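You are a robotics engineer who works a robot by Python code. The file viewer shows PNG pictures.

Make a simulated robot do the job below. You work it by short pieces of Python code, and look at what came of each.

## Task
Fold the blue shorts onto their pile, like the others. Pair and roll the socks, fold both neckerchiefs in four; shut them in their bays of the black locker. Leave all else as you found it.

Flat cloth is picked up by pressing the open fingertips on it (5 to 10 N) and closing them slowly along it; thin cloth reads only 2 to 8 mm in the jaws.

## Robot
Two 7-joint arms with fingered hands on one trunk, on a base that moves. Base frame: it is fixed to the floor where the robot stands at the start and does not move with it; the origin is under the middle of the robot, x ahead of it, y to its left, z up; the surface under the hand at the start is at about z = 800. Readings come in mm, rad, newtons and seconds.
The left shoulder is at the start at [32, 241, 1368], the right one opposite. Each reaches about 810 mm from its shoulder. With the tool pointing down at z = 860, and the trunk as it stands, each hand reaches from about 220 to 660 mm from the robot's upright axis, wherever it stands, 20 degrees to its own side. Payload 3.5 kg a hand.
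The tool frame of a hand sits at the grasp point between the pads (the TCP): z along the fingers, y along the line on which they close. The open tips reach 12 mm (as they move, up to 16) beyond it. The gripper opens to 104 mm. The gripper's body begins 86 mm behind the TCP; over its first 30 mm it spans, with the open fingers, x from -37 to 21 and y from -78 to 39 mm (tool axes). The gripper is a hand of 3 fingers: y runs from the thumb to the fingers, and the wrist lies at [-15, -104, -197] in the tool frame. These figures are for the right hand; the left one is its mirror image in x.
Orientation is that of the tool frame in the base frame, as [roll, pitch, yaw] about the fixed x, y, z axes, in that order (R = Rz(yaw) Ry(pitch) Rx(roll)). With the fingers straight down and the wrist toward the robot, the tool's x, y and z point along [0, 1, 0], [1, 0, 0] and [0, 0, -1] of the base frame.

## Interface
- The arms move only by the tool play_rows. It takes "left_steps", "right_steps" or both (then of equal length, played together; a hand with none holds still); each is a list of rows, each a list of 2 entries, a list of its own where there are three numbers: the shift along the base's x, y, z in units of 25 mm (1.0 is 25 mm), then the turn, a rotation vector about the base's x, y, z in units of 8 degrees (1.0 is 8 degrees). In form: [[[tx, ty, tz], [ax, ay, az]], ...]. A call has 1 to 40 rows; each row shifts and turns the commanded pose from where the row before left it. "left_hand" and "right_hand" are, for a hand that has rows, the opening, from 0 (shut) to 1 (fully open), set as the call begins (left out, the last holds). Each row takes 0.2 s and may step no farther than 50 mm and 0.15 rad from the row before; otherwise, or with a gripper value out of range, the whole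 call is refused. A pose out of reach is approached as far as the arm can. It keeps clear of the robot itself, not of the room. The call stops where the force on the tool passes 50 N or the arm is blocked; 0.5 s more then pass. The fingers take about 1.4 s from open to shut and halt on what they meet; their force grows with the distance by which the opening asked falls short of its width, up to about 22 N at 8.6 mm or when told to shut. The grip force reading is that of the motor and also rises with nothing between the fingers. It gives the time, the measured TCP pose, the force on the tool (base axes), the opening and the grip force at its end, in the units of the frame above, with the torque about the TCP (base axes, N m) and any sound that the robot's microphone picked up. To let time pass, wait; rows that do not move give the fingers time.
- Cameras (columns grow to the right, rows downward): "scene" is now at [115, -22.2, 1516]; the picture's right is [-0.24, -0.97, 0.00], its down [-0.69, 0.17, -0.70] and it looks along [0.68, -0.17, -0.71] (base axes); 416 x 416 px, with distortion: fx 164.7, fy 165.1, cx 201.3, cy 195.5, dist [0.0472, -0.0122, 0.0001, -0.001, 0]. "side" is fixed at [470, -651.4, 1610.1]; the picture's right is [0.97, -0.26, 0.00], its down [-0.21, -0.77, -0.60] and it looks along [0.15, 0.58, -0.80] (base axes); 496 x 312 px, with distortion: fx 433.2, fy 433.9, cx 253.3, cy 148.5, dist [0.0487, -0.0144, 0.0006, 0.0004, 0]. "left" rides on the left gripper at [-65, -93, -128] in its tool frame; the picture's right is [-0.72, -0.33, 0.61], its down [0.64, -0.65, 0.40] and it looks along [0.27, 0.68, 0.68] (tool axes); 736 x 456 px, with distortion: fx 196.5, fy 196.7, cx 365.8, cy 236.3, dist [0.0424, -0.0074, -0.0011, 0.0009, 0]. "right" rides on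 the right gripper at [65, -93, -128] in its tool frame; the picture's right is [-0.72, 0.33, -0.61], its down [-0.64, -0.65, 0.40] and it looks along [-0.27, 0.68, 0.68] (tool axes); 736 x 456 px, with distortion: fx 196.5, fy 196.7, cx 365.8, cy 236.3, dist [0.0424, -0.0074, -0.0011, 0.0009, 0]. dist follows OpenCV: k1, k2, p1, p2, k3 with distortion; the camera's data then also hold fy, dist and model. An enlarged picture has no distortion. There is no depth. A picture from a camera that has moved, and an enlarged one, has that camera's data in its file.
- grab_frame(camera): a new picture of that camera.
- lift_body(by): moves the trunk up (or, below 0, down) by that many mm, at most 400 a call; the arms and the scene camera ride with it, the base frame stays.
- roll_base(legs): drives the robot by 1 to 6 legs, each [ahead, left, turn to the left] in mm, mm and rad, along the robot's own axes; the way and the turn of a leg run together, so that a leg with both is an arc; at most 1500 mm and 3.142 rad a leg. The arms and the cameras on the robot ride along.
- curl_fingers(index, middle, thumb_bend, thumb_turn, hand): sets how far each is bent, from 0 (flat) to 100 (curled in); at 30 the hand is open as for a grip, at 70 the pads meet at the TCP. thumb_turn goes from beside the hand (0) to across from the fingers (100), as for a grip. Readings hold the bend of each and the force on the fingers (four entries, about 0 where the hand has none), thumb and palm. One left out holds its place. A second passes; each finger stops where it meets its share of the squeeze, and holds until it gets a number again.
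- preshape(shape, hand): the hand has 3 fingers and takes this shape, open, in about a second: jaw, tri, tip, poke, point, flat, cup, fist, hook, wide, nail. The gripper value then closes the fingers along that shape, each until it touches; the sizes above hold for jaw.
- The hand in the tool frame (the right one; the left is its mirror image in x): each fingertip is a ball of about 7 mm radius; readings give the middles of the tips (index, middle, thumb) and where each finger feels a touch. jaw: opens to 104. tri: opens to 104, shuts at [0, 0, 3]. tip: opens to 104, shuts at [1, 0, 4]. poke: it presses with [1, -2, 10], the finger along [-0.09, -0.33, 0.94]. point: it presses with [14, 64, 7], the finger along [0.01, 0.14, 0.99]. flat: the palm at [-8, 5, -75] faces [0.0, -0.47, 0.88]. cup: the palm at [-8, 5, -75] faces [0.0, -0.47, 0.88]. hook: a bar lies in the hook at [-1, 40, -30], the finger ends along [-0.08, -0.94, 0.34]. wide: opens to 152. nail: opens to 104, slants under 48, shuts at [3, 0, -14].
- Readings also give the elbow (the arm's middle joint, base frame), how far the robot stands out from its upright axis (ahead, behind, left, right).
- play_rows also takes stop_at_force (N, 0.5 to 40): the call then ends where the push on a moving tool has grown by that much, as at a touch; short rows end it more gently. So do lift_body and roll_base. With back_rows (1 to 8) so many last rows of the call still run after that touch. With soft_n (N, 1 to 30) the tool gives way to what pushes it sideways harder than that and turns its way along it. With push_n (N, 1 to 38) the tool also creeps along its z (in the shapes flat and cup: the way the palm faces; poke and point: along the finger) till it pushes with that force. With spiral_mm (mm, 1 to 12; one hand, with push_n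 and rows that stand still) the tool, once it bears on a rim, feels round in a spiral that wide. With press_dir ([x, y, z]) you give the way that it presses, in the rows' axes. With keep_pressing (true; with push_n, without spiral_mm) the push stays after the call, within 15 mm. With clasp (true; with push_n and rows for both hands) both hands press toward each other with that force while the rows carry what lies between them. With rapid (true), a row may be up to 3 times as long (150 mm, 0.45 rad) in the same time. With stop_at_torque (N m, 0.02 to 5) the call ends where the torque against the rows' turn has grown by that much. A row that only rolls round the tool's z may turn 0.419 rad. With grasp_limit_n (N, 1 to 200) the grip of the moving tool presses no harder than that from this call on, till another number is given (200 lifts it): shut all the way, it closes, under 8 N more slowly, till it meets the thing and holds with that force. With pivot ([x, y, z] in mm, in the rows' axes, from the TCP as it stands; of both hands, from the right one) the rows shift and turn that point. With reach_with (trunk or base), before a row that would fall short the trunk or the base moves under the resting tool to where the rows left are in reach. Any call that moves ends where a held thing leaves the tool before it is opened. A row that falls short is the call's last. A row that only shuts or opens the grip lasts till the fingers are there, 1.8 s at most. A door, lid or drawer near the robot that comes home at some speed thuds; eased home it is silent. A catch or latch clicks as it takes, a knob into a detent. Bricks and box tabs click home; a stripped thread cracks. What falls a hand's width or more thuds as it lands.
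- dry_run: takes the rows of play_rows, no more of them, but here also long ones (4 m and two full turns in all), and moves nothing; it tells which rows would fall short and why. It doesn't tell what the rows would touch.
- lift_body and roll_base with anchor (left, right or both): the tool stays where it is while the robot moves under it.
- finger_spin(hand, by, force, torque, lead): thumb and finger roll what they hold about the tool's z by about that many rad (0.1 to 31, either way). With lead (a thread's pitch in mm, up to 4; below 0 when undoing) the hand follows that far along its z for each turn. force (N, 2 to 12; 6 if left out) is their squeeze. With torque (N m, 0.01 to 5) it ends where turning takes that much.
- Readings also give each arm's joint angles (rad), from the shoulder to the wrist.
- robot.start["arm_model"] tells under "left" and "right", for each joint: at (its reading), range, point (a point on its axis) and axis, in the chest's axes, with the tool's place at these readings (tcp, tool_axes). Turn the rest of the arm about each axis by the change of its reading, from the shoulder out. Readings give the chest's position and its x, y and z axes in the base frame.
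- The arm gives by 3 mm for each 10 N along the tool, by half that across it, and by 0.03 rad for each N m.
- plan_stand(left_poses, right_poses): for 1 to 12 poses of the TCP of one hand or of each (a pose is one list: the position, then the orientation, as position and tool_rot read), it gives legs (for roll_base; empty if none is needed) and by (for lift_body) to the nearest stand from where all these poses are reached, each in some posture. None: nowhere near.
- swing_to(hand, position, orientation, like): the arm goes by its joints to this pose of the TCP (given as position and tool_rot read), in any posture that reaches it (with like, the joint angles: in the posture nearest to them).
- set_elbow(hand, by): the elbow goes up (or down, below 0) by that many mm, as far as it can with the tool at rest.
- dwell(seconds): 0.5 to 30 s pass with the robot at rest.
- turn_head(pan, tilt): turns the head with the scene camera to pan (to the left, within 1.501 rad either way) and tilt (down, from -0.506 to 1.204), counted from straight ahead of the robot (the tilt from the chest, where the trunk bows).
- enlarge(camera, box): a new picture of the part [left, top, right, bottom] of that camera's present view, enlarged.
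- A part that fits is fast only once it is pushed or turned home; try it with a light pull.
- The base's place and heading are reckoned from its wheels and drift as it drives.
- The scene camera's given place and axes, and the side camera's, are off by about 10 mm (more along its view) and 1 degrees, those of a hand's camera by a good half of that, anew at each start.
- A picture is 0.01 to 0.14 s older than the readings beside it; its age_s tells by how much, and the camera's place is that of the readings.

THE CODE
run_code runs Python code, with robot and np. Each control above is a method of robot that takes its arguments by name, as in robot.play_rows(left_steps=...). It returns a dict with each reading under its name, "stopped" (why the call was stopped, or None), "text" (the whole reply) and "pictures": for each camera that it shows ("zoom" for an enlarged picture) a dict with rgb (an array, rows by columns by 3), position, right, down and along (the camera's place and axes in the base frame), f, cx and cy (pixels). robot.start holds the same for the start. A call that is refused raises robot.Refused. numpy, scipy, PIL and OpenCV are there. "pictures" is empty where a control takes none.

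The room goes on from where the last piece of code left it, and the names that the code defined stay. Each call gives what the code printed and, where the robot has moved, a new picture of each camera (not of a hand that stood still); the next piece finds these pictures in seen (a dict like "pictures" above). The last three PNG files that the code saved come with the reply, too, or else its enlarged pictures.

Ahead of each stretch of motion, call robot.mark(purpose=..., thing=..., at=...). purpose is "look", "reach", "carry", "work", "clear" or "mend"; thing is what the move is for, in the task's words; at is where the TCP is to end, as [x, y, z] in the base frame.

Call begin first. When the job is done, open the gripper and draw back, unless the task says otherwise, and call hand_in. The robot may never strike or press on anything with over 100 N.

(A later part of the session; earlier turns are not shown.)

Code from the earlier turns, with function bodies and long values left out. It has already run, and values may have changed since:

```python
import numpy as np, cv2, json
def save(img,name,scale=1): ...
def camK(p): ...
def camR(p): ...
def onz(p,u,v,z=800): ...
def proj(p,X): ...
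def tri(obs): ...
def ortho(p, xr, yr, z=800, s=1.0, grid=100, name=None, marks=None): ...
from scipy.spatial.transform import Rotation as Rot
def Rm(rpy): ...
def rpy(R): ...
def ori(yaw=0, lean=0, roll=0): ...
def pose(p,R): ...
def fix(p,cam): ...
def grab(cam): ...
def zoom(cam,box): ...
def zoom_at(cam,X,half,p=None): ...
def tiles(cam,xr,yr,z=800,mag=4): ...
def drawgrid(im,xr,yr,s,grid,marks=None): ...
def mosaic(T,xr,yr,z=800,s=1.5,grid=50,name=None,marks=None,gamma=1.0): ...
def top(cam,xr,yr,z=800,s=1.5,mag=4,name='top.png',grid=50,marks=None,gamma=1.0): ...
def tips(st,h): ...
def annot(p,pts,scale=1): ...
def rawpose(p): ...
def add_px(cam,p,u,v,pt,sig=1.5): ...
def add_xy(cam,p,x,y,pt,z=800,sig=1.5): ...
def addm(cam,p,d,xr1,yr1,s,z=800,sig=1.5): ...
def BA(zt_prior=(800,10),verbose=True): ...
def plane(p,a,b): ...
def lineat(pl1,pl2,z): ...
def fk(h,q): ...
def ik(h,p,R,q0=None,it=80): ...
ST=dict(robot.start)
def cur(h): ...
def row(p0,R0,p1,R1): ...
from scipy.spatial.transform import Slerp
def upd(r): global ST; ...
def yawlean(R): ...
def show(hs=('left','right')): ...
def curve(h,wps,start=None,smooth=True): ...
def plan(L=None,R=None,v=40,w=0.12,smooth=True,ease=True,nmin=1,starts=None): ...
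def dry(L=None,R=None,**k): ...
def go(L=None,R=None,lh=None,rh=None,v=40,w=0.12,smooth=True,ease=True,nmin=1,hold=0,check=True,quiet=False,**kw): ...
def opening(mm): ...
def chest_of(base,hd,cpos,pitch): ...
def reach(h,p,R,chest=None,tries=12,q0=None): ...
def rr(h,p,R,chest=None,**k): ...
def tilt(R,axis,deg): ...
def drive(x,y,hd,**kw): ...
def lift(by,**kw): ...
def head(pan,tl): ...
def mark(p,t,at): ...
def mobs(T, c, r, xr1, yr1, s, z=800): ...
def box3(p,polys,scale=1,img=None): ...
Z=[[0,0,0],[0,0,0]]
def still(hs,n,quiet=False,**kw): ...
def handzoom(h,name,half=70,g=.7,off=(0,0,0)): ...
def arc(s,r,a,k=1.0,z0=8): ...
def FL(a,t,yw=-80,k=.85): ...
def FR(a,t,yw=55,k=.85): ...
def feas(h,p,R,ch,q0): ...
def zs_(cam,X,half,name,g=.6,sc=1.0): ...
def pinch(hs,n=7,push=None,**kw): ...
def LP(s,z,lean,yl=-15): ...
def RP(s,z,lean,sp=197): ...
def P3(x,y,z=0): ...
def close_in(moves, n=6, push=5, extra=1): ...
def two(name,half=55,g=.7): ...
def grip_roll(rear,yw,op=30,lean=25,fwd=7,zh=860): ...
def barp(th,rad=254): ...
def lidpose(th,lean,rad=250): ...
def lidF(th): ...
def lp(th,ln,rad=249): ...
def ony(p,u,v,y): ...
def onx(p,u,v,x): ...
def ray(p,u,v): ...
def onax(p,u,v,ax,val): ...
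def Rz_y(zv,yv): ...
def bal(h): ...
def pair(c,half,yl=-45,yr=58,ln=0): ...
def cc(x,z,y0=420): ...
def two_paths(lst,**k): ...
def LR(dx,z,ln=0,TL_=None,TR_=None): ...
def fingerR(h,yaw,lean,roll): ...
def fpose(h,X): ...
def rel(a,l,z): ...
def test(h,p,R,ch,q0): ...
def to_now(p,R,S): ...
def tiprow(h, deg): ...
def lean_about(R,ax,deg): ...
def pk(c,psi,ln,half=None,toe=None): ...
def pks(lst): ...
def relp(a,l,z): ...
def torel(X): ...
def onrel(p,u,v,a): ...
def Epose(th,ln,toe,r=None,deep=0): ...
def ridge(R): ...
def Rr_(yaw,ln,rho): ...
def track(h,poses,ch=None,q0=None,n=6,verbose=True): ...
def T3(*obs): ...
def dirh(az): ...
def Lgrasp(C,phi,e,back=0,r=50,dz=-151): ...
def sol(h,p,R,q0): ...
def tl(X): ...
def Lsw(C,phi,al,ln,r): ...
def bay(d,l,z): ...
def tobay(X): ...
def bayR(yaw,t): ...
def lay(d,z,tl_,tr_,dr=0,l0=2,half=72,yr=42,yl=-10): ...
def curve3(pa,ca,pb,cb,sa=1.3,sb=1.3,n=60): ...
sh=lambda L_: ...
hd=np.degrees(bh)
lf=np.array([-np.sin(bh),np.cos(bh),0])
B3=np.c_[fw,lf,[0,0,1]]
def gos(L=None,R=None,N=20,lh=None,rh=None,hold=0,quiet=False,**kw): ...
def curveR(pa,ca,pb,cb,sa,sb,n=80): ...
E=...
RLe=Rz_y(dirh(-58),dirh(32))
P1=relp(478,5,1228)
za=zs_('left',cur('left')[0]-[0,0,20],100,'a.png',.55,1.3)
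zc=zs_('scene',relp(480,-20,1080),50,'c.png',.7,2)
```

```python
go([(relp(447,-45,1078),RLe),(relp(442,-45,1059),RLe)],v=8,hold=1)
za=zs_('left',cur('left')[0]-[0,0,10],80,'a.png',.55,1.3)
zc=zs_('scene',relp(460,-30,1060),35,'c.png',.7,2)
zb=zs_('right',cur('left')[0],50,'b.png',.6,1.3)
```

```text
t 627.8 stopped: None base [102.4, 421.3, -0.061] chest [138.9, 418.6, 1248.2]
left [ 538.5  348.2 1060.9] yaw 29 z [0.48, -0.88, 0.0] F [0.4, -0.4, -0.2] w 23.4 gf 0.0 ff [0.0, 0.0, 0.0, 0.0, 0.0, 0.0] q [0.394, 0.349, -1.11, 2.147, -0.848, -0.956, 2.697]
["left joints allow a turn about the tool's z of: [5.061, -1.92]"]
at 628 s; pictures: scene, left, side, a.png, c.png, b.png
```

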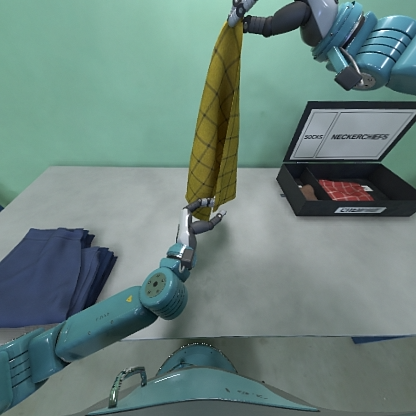

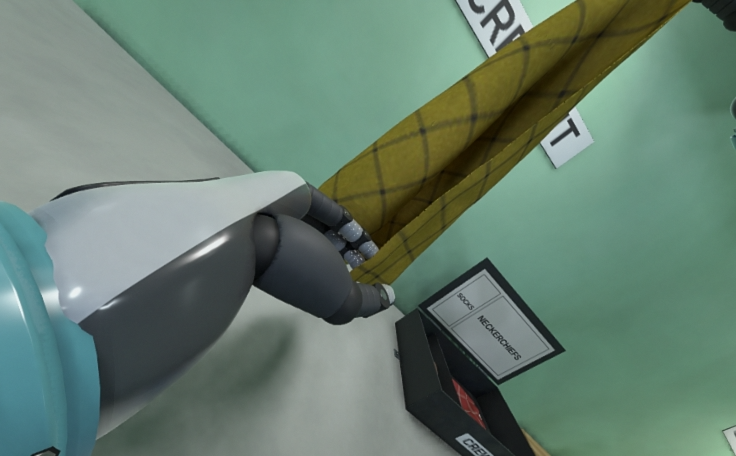

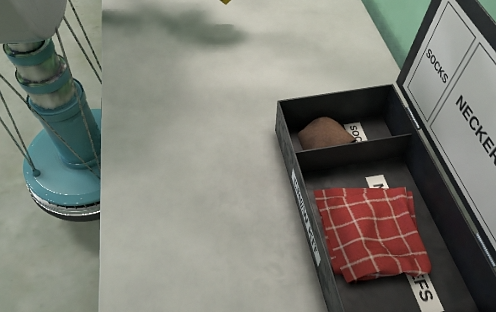

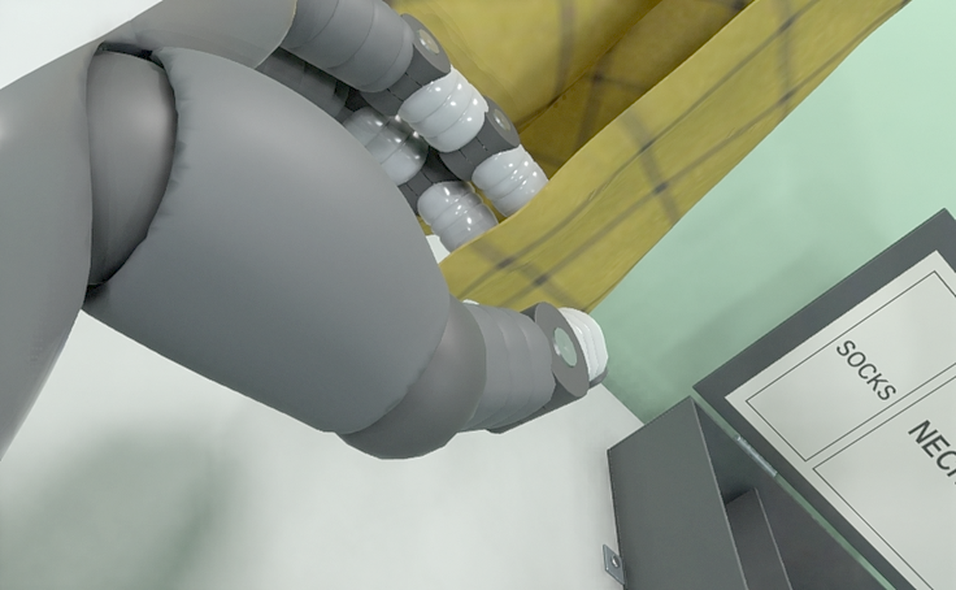

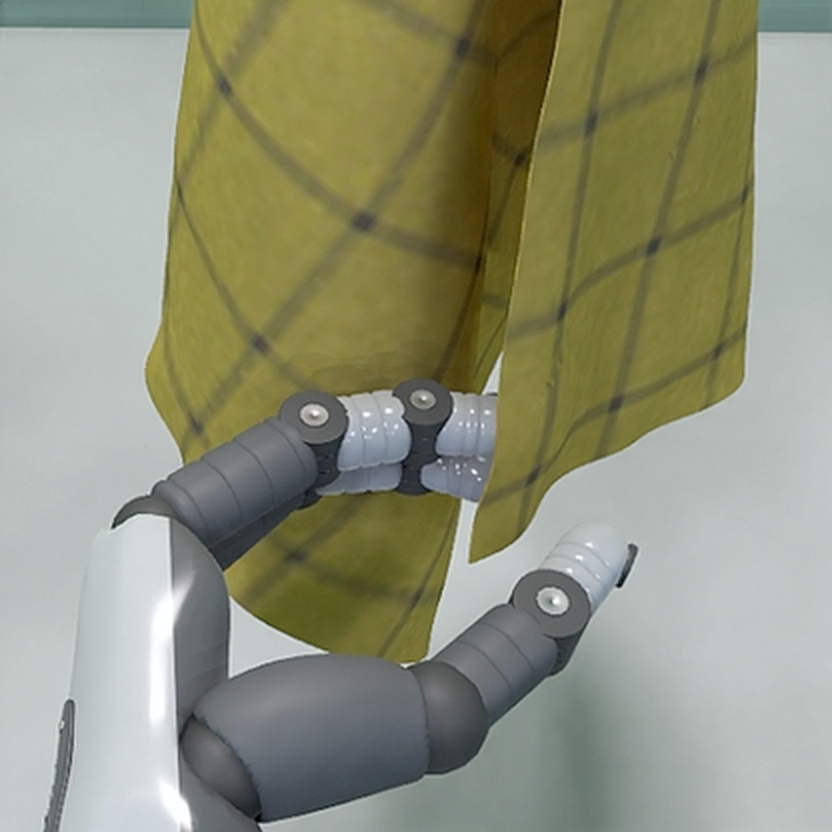

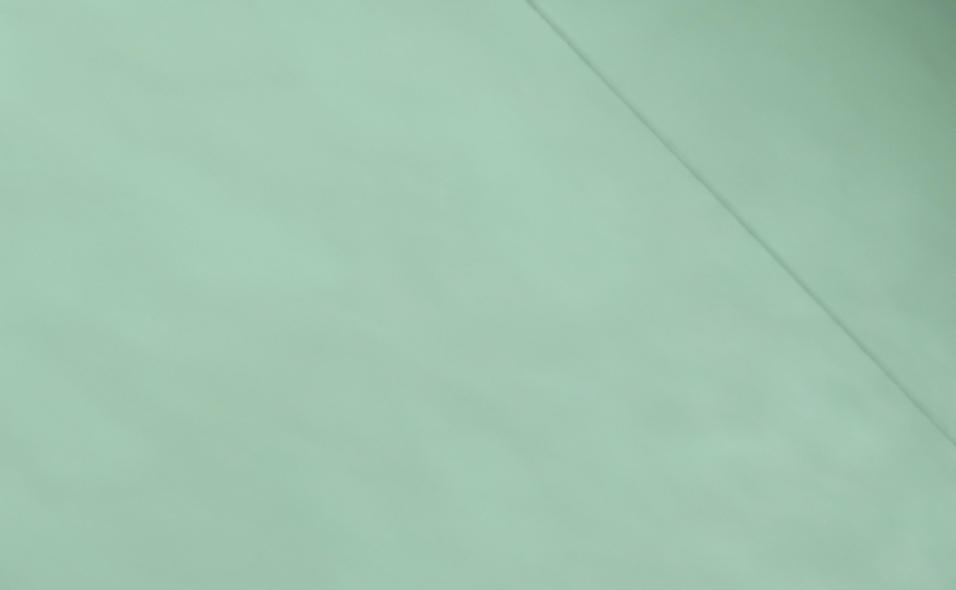

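```python
pL,RL=cur('left')
r=upd(robot.play_rows(left_steps=[[list((RL[:,2]*16+RL[:,1]*3)/25),[0,0,0]],Z])); show(['left'])
za=zs_('left',cur('left')[0]-[0,0,10],80,'a.png',.55,1.3)
zc=zs_('scene',relp(460,-30,1060),35,'c.png',.7,2)
```

```text
t 628.7 stopped: None base [102.4, 421.3, -0.061] chest [138.7, 418.9, 1248.2]
left [ 550.8  336.9 1061.6] yaw 29 z [0.48, -0.88, 0.0] F [-0.2, -0.2, -0.1] w 23.4 gf 0.1 ff [0.1, 0.0, 0.0, 0.0, 0.1, 0.1] q [0.422, 0.307, -1.1, 2.093, -0.833, -0.942, 2.693]
["left joints allow a turn about the tool's z of: [5.061, -1.92]"]
at 629 s; pictures: scene, left, side, a.png, c.png
```

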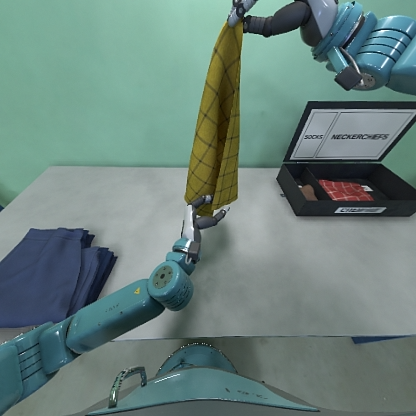

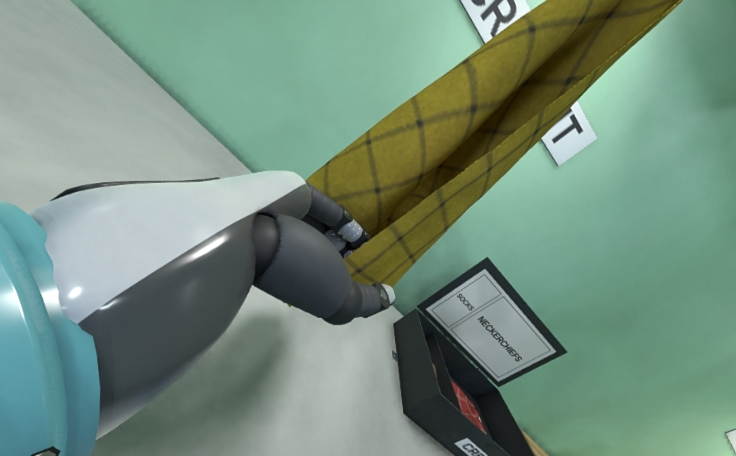

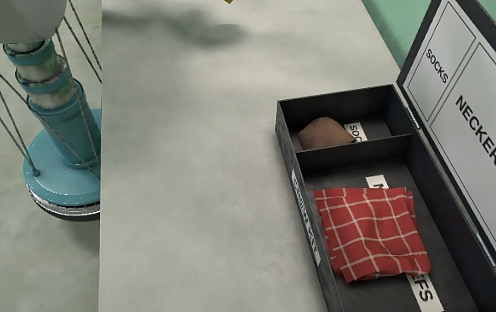

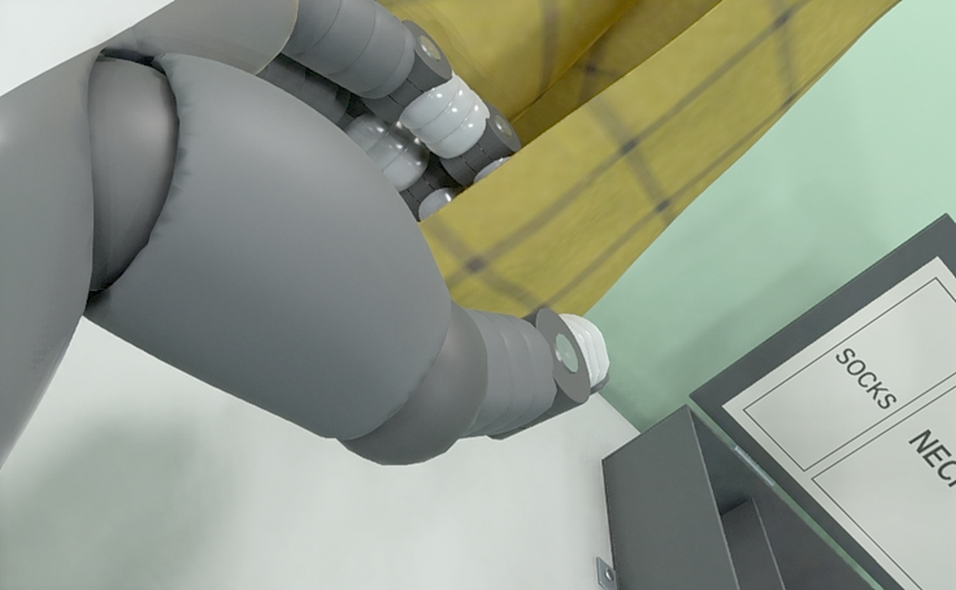

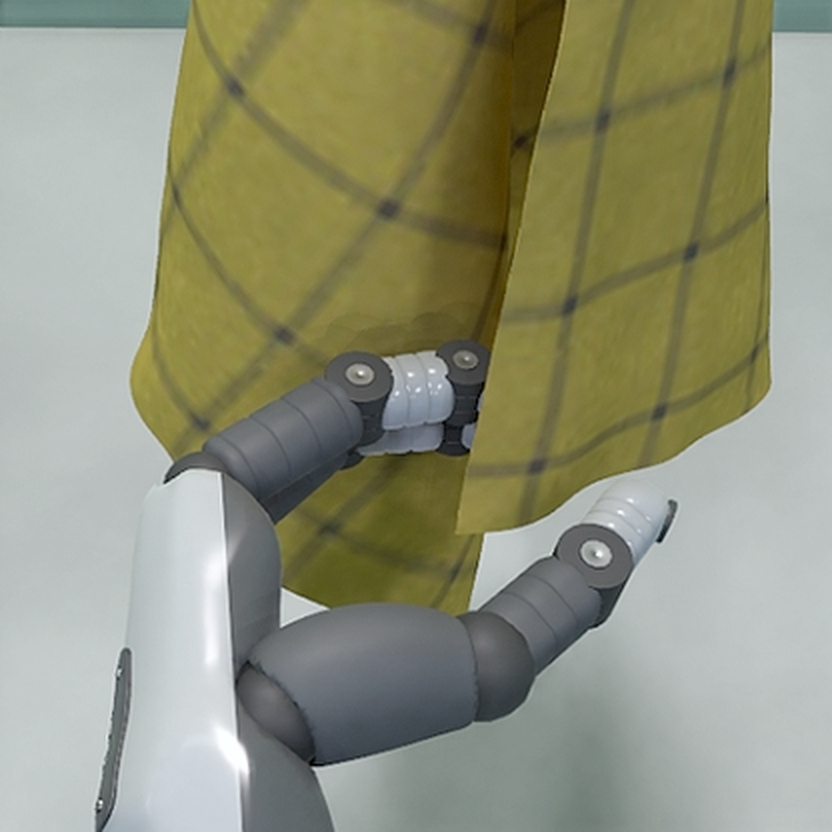

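```python
pL,RL=cur('left')
st=(RL[:,1]*9+np.array([0,0,-4])-RL[:,2]*2)/3/25
r=upd(robot.play_rows(left_steps=[[list(st),[0,0,0]]]*3+[Z]*3,left_hand=0,grasp_limit_n=7)); show(['left'])
r=still(['left'],2,left_hand=0,grasp_limit_n=200); print(ST['left_fingertips'])
za=zs_('left',cur('left')[0]-[0,0,10],80,'a.png',.55,1.3)
zc=zs_('scene',relp(460,-30,1060),35,'c.png',.7,2)
pL,RL=cur('left'); pA,RA=cur('right'); print(np.linalg.norm(pL-pA))
```

```text
t 632.8 stopped: None base [102.4, 421.3, -0.061] chest [138.8, 418.7, 1248.9]
left [ 558.6  340.4 1055. ] yaw 29 z [0.48, -0.88, 0.0] F [0.1, -0.3, 1.5] w 0.0 gf 7.0 ff [0.0, 0.0, 0.1, 0.0, 0.0, 0.0] q [0.38, 0.302, -1.045, 2.073, -0.834, -0.88, 2.677]
["left joints allow a turn about the tool's z of: [5.061, -1.92]"]
t 633.5 stopped: None base [102.4, 421.3, -0.061] chest [138.8, 418.7, 1248.9]
left [ 558.6  340.4 1055.1] yaw 29 z [0.48, -0.88, 0.0] F [0.7, 0.3, 1.2] w 0.0 gf 21.7 ff [0.0, 0.0, 0.1, 0.0, 0.0, 0.0] q [0.38, 0.302, -1.045, 2.073, -0.834, -0.88, 2.677]
["left joints allow a turn about the tool's z of: [5.061, -1.92]"]
[[-7.5, 5.6, 4.5], [13.1, 0.7, 3.3], [-0.2, -4.9, 4.3]]
355.5306034647369
at 634 s; pictures: scene, left, side, a.png, c.png
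```

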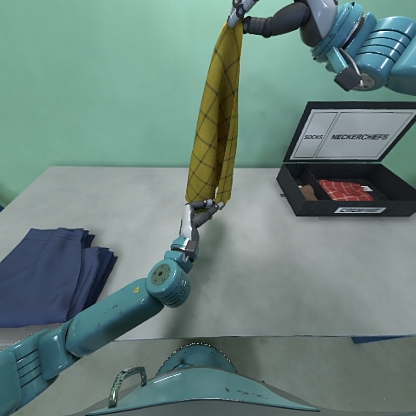

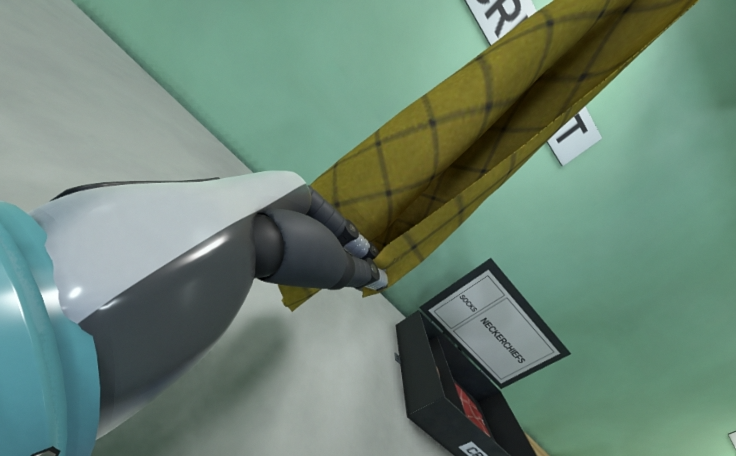

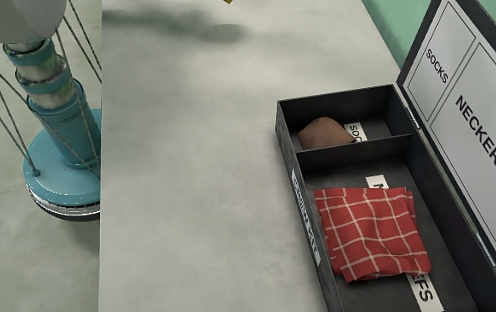

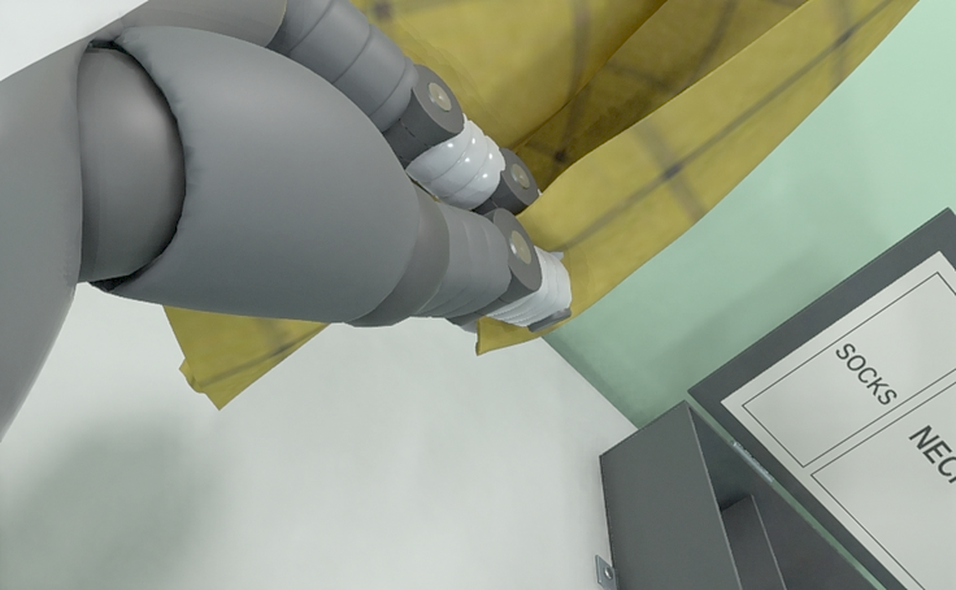

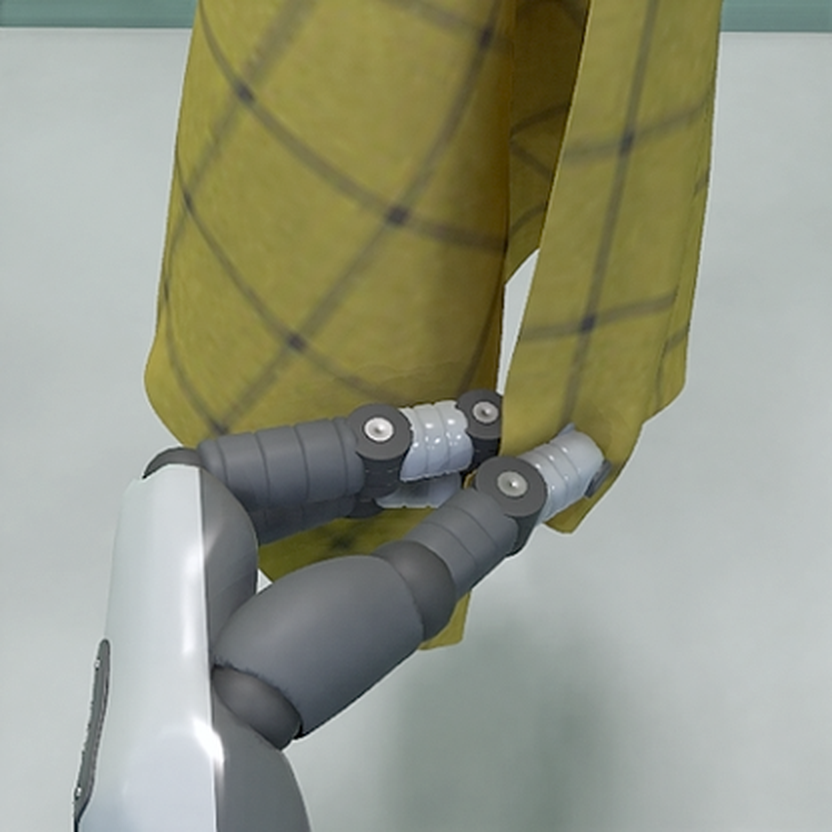

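```python
def un(v): v=np.array(v,float); return v/np.linalg.norm(v)
RLf_=lean_about(ori(hd-15,0),-lf,45); RRf_=lean_about(ori(hd+8,0),-lf,45)
sL=Slerp([0,1],Rot.from_matrix([RL,RLf_])); sR=Slerp([0,1],Rot.from_matrix([RA,RRf_]))
Ws=[((545,-85,1392),(-.30,.30,-.90),.2),((535,-135,1360),(-.24,.72,-.64),.5),((518,-165,1315),(-.11,.95,-.28),.8),((505,-175,1272),(0,1,0),1)]
L=[];Rt=[]
for A_,u_,s_ in Ws:
    A_=relp(*A_); Rt.append((A_,sR(s_).as_matrix())); L.append((A_+B3@un(u_)*349,sL(s_).as_matrix()))
out,ps_=plan(L,Rt,v=22,w=.08); print([round(np.linalg.norm(a[0]-b[0])) for a,b in zip(ps_['left'],ps_['right'])])
dry(L,Rt,v=22,w=.08)
mark('work','yellow neckerchief: spread it by two corners',L[-1][0])
gos(L,Rt,N=24)
```

```text
[356, 355, 353, 351, 350, 349, 348, 348, 347, 347, 348, 349, 349, 349, 349, 350, 350, 350, 350, 349, 347, 347, 347, 348, 349]
24 rows: left hand would fall short: row 9, 10, 11, 12, 13, 14, 15, 16, 17, 18, 19 (row 9: joint 4 at its end (1 is at the shoulder); short by 14.0 mm and 0.052 rad; another posture of the arm reaches the last pose; with reach_with the robot looks for a place from which the rows are in reach)
Traceback (most recent call last):
  File "code271", line 11, in <module>
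    gos(L,Rt,N=24)
    ~~~^^^^^^^^^^^
  File "code261", line 11, in gos
    if 'would fall short' in t or 'refus' in t: raise RuntimeError('not run: '+t)
                                                ^^^^^^^^^^^^^^^^^^^^^^^^^^^^^^^^^
RuntimeError: not run: left hand would fall short: row 10, 11, 12, 13, 14, 15, 16, 17, 18 (row 10: joint 4 at its end (1 is at the shoulder); short by 16.0 mm and 0.07 rad; another posture of the arm reaches the last pose; with reach_with the robot looks for a place from which the rows are in reach)
left fingertips at the last pose, as now bent (base frame): [[621.0, 558.0, 1271.0], [621.0, 578.0, 1273.0], [615.0, 567.0, 1266.0]]
right fingertips at the last pose, as now bent (base frame): [[596.0, 221.0, 1266.0], [602.0, 203.0, 1270.0], [596.0, 211.0, 1265.0]]
at 634 s; pictures: scene, side
```

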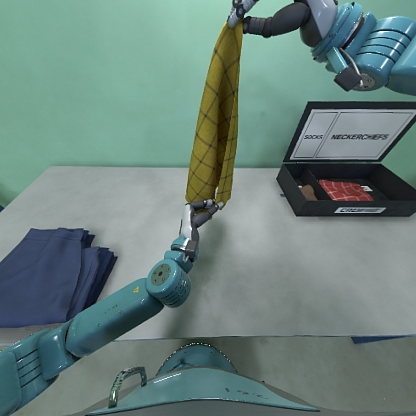

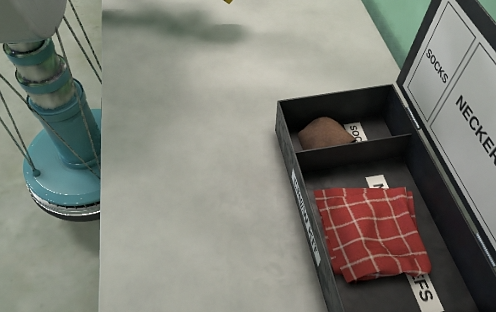

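```python
zc=zs_('scene',relp(505,0,1080),125,'c.png',.7,2.2)
p=grab('left'); save(255*(p['rgb']/255)**.6,'a.png',1.3)
p=grab('right'); save(255*(p['rgb']/255)**.6,'b.png',1.3)
```

```text
at 634 s; pictures: c.png, a.png, b.png
```

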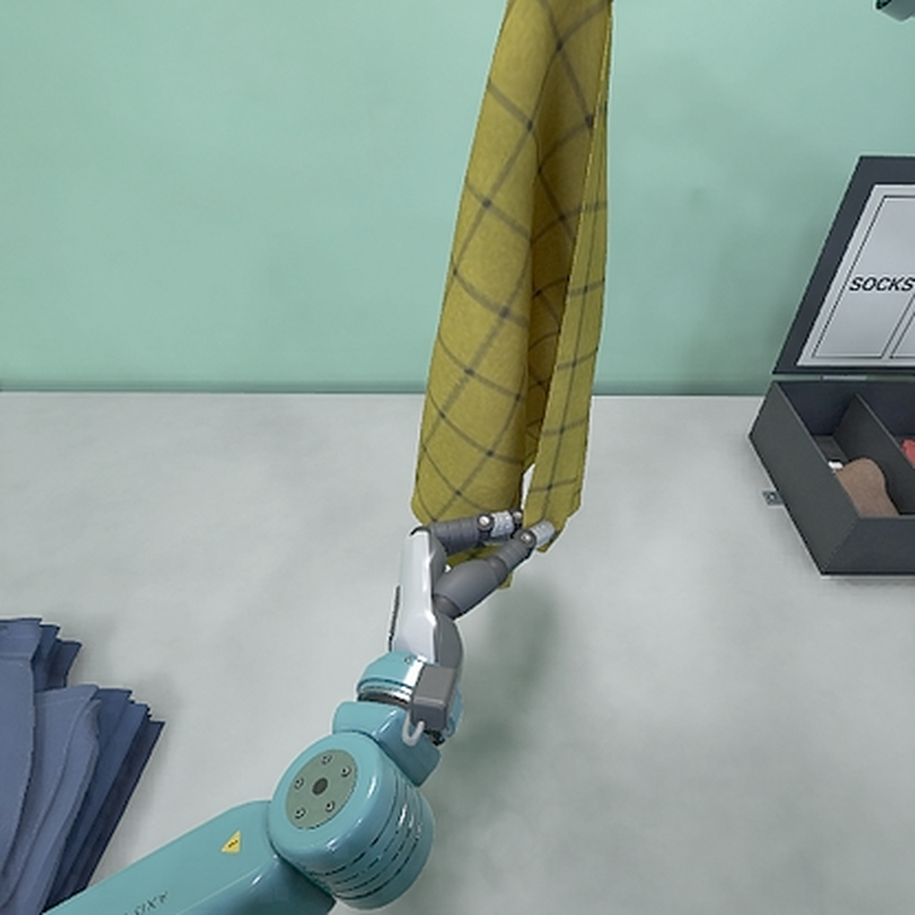

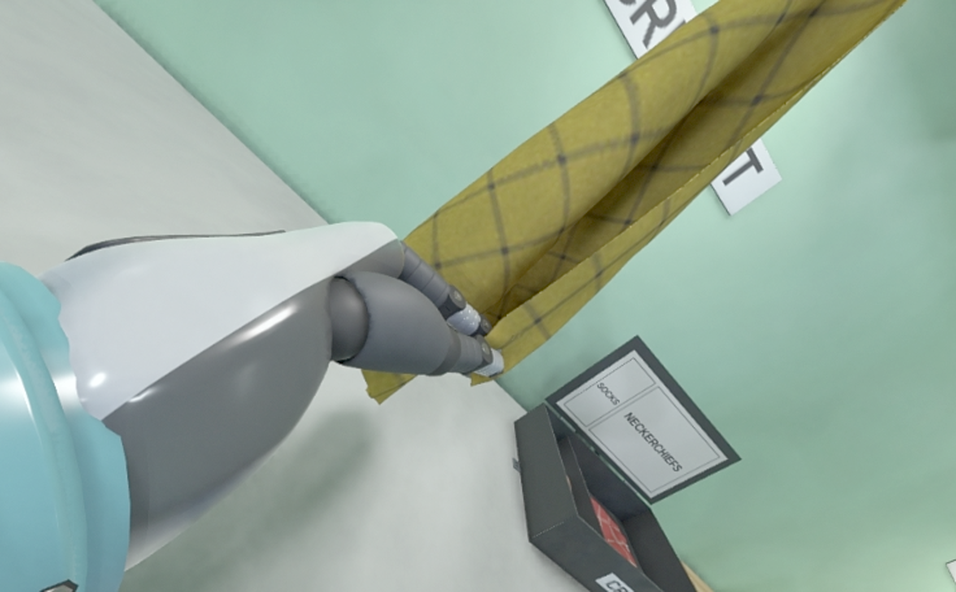

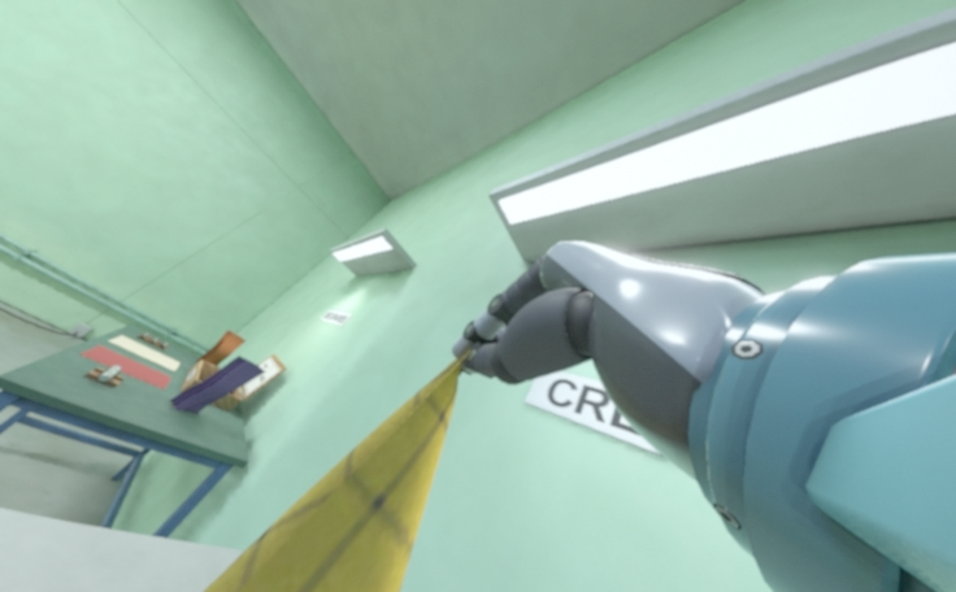

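```python
def sp(a,z,ln,yl,yr,half=174.5,l0=0):
    return (relp(a,l0+half,z),lean_about(ori(hd+yl,0),-lf,ln)),(relp(a,l0-half,z),lean_about(ori(hd+yr,0),-lf,ln))
fin=sp(520,1268,35,-30,20)
sL=Slerp([0,1],Rot.from_matrix([RL,fin[0][1]])); sR=Slerp([0,1],Rot.from_matrix([RA,fin[1][1]]))
Ws=[((565,-85,1392),(-.30,.30,-.90),.2),((572,-135,1360),(-.24,.72,-.64),.5),((550,-165,1315),(-.11,.95,-.28),.8),((520,-174.5,1268),(0,1,0),1)]
L=[];Rt=[]
for A_,u_,s_ in Ws:
    A_=relp(*A_); Rt.append((A_,sR(s_).as_matrix())); L.append((A_+B3@un(u_)*349,sL(s_).as_matrix()))
dry(L,Rt,v=22,w=.08)
for ln,yl,yr,a in ((20,-45,45,360),(10,-45,45,350),(10,-45,35,350),(25,-55,55,350)):
    W=[sp(a+60,1250,ln+5,yl,yr),sp(a,1200,ln,yl,yr),sp(a+130,1090,15,-30,25),sp(a+260,965,10,-20,10),sp(a+140,910,5,-15,5),sp(a+30,820,0,-10,0)]
    print(ln,yl,yr,a,end=' '); dry(L+[w[0] for w in W],Rt+[w[1] for w in W])
```

```text
26 rows: every row is in reach
20 -45 45 360 40 rows: left hand would fall short: row 23, 24 (row 23: joint 4 at its end (1 is at the shoulder); short by 26.0 mm and 0.017 rad; another posture of the arm reaches the last pose; with reach_with the robot looks for a place from which the rows are in reach)
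right hand would fall short: row 23, 24 (row 23: joint 4 at its end (1 is at the shoulder); short by 21.0 mm and 0.017 rad; another posture of the arm reaches the last pose; with reach_with the robot looks for a place from which the rows are in reach)
10 -45 45 350 41 rows: left hand would fall short: row 24 (row 24: joint 4 at its end (1 is at the shoulder); short by 9.0 mm and 0.017 rad; another posture of the arm reaches the last pose; with reach_with the robot looks for a place from which the rows are in reach)
right hand would fall short: row 24 (row 24: joint 4 at its end (1 is at the shoulder); short by 7.0 mm and 0.017 rad; another posture of the arm reaches the last pose; with reach_with the robot looks for a place from which the rows are in reach)
10 -45 35 350 40 rows: left hand would fall short: row 24 (row 24: joint 4 at its end (1 is at the shoulder); short by 9.0 mm and 0.017 rad; another posture of the arm reaches the last pose; with reach_with the robot looks for a place from which the rows are in reach)
right hand would fall short: row 23, 24 (row 23: joint 4 at its end (1 is at the shoulder); short by 5.0 mm and 0.0 rad; another posture of the arm reaches the last pose; with reach_with the robot looks for a place from which the rows are in reach)
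25 -55 55 350 41 rows: left hand would fall short: row 23, 24, 25, 26 (row 23: joint 4 at its end (1 is at the shoulder); short by 42.0 mm and 0.035 rad; another posture of the arm reaches the last pose; with reach_with the robot looks for a place from which the rows are in reach)
right hand would fall short: row 23, 24, 25, 26 (row 23: joint 4 at its end (1 is at the shoulder); short by 39.0 mm and 0.035 rad; another posture of the arm reaches the last pose; with reach_with the robot looks for a place from which the rows are in reach)
at 634 s; pictures: scene, side
```

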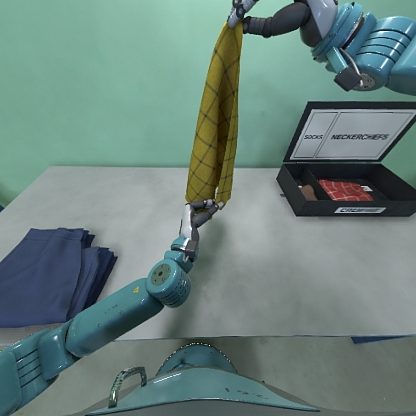

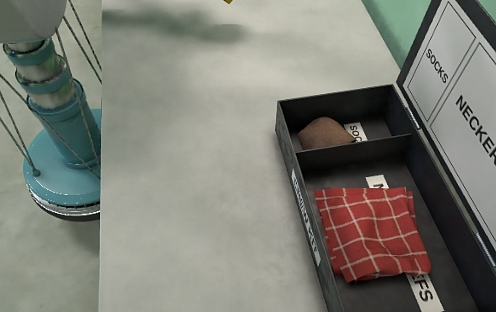

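```python
mark('work','yellow neckerchief: spread it by two corners',L[-1][0])
gos(L,Rt,N=26)
```

```text
t 639.7 stopped: None base [102.4, 421.3, -0.061] chest [138.7, 418.7, 1248.6]
left [ 631.   565.7 1268. ] yaw -38 z [0.57, -0.03, -0.82] F [0.6, -1.0, -0.5] w 0.0 gf 22.3 ff [0.1, 0.0, 0.1, 0.0, 0.0, 0.1] q [1.761, 1.009, -1.157, 2.21, 0.949, -1.178, 0.665]
right [ 612.6  215.4 1265.1] yaw 21 z [0.57, -0.04, -0.82] F [-2.9, 4.2, 1.0] w 0.1 gf 21.7 ff [0.1, 0.0, 0.1, 0.0, 0.1, 0.0] q [2.559, 0.911, -2.114, 2.234, 0.852, -0.908, 1.267]
["left joints allow a turn about the tool's z of: [3.491, -2.094]", "right joints allow a turn about the tool's z of: [1.92, -0.524]"]
at 640 s; pictures: scene, right, left, side
```

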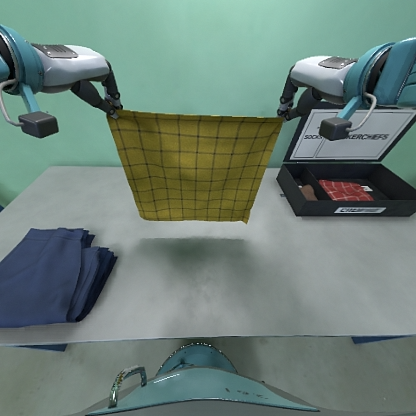

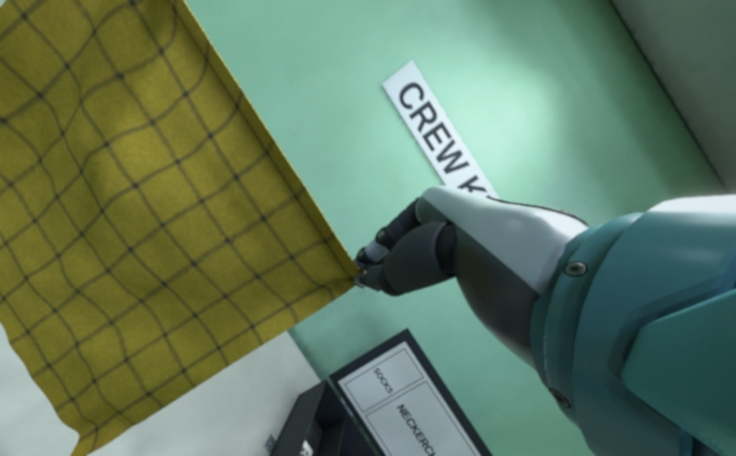

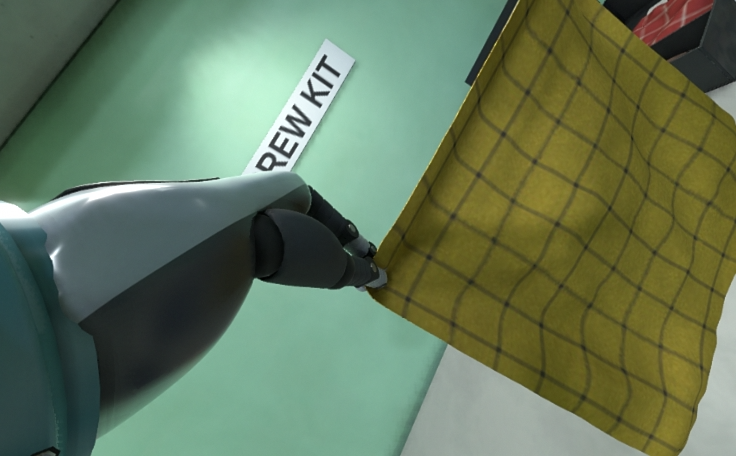

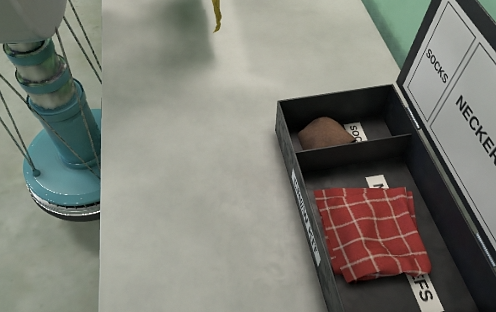

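```python
zc=zs_('scene',relp(520,0,1080),125,'c.png',.7,2.2)
p=grab('left'); save(255*(p['rgb']/255)**.6,'a.png',1.3)
p=grab('right'); save(255*(p['rgb']/255)**.6,'b.png',1.3)
```

```text
at 642 s; pictures: c.png, a.png, b.png
```

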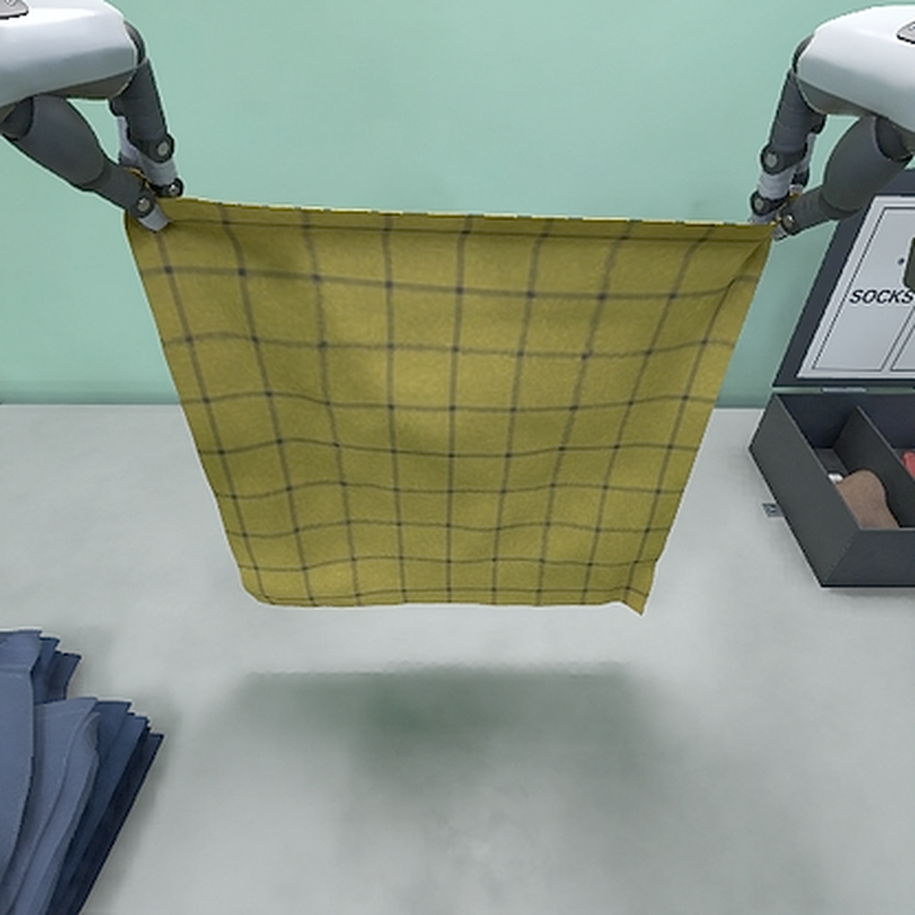

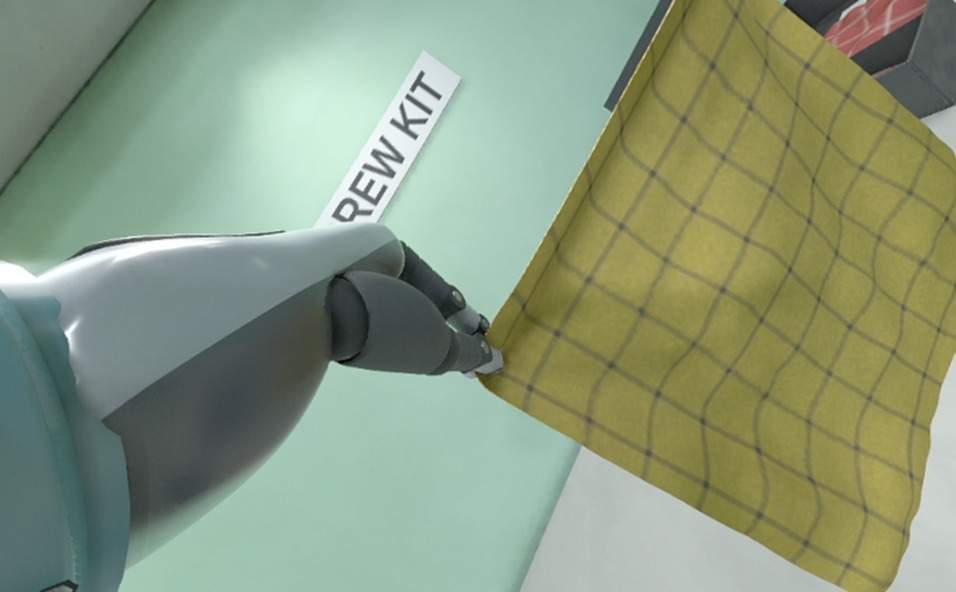

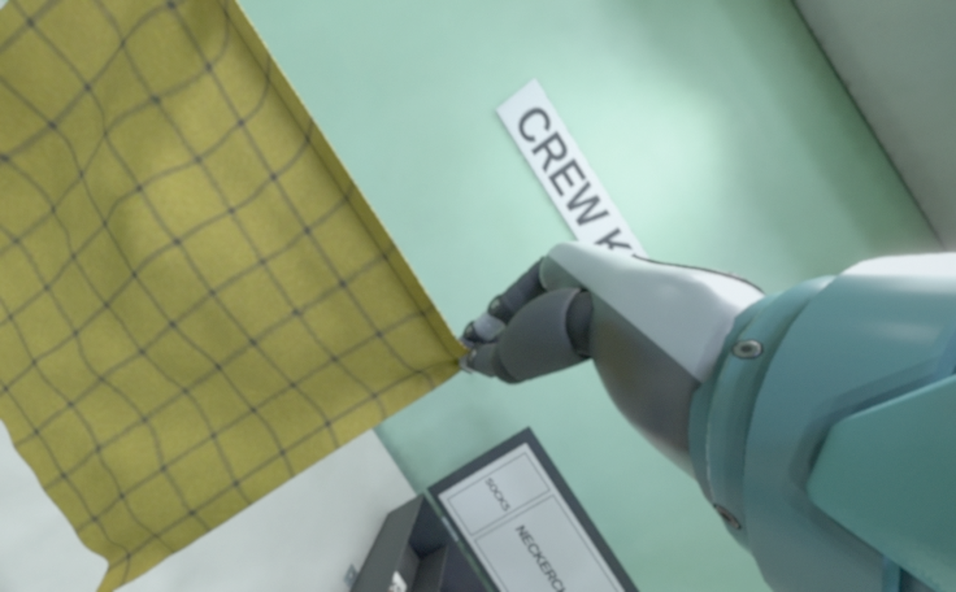

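```python
pl_=grab('left'); pr_=grab('right'); ps=grab('side')
print('BR',T3((pr_,100/1.3,595/1.3),(zc,(643-12)/2.2,(613-8)/2.2)), T3((ps,218,32),(zc,(643-12)/2.2,(613-8)/2.2)))
for u_,v_ in ((448,603),(300,605),(560,605),(448,590),(448,560),(448,525),(450,490)): print(onrel(zc,(u_-12)/2.2,(v_-8)/2.2,520).round())
for u_,v_ in ((170,271),(243,272),(316,278),(390,285),(460,289),(531,294),(603,296),(672,296),(130,250),(760,270)): print(onrel(zc,(u_-12)/2.2,(v_-8)/2.2,525).round(),end=' ')
za=zs_('left',relp(520,170,890),50,'a.png',.6,1.2)
```

```text
BR (array([ 522., -178.,  883.]), [0.4, 0.4]) (array([ 517., -171.,  899.]), [6.2, 6.2])
[520.  19. 902.]
[520. 163. 899.]
[520. -91. 899.]
[520.  18. 922.]
[520.  18. 966.]
[ 520.   17. 1011.]
[ 520.   14. 1051.]
[ 525.  181. 1225.] [ 525.  137. 1225.] [ 525.   93. 1222.] [ 525.   48. 1218.] [ 525.    5. 1216.] [ 525.  -40. 1213.] [ 525.  -86. 1213.] [ 525. -130. 1213.] [ 525.  200. 1238.] [ 525. -180. 1230.]
at 642 s; pictures: a.png
```

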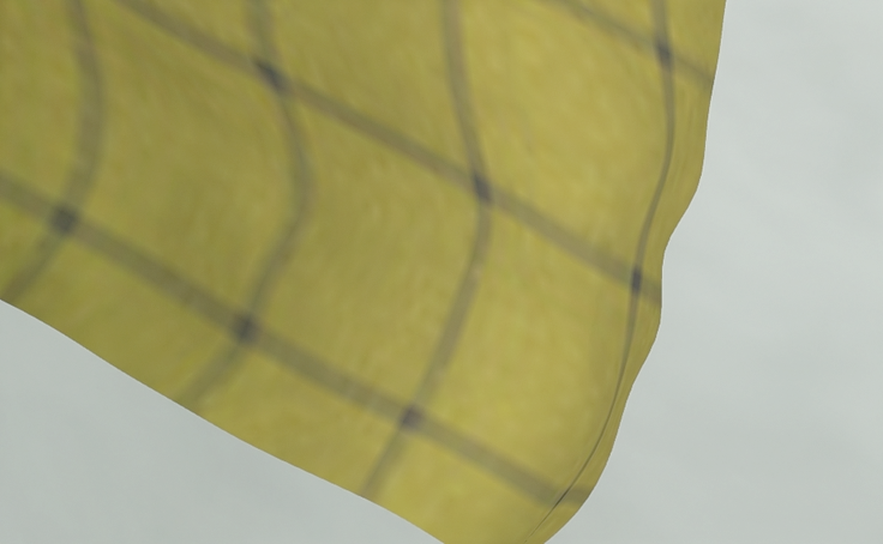

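```python
h_=173
W1=[sp(545,1215,28,-30,25,h_),sp(540,1178,24,-30,28,h_),sp(490,1138,16,-34,34,h_),sp(400,1050,5,-40,40,h_),sp(312,962,-2,-45,45,h_)]
W2=[sp(385,935,-2,-38,42,h_),sp(452,886,-2,-30,40,h_),sp(492,848,-2,-24,40,h_)]
W3=[sp(513,819,0,-20,40,h_)]
W=W1+W2+W3
_=dry([w[0] for w in W],[w[1] for w in W],v=25)
```

```text
29 rows: left hand would fall short: row 15, 16 (row 15: joint 4 at its end (1 is at the shoulder); short by 16.0 mm and 0.017 rad; another posture of the arm reaches the last pose; with reach_with the robot looks for a place from which the rows are in reach)
right hand would fall short: row 15, 16 (row 15: joint 4 at its end (1 is at the shoulder); short by 11.0 mm and 0.0 rad; another posture of the arm reaches the last pose; with reach_with the robot looks for a place from which the rows are in reach)
at 642 s; pictures: scene, side
```

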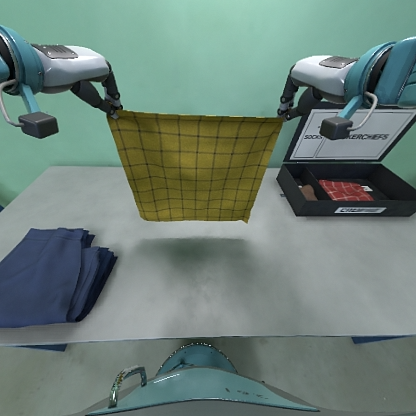

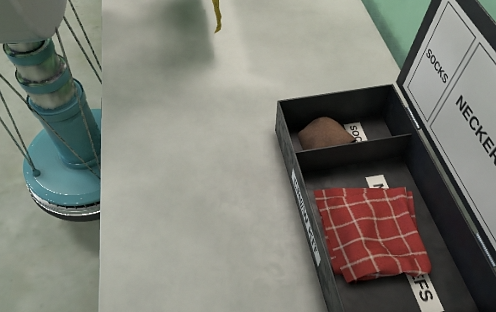

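```python
W1=[sp(545,1215,28,-30,25,h_),sp(540,1178,23,-30,28,h_),sp(490,1138,14,-34,34,h_),sp(400,1050,-2,-40,40,h_),sp(316,966,-12,-45,45,h_)]
W2=[sp(385,935,-7,-38,42,h_),sp(452,886,-3,-30,40,h_),sp(492,848,-2,-24,40,h_)]
W=W1+W2+W3
t=dry([w[0] for w in W],[w[1] for w in W],v=25)
if 'every row' in t:
    mark('work','yellow neckerchief: first fold',W3[0][0][0])
    gos([w[0] for w in W1],[w[1] for w in W1],N=22)
    top('scene',(350,750),(170,650),z=804,s=1.9,name='a.png',gamma=0.8)
    zb=zs_('side',relp(440,-130,850),70,'b.png',.7,2)
```

```text
28 rows: every row is in reach
t 647.2 stopped: None base [102.4, 421.3, -0.061] chest [138.7, 418.7, 1249.1]
left [428.5 574.4 967. ] yaw -49 z [-0.21, 0.01, -0.98] F [0.1, -2.8, 0.4] w 0.0 gf 21.7 ff [0.0, 0.0, 0.0, 0.0, 0.0, 0.0] q [1.288, 1.208, -1.491, 2.445, 1.159, -0.993, 0.543]
right [405.7 228.5 966.2] yaw 42 z [-0.21, 0.02, -0.98] F [0.3, 2.7, 0.3] w 0.1 gf 22.3 ff [0.0, 0.0, 0.1, 0.0, 0.0, 0.0] q [1.915, 1.129, -2.187, 2.45, 1.129, -0.752, 0.705]
["left joints allow a turn about the tool's z of: [3.665, -0.175]", "right joints allow a turn about the tool's z of: [0.175, -3.665]"]
at 647 s; pictures: scene, right, left, side, a.png, b.png
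```

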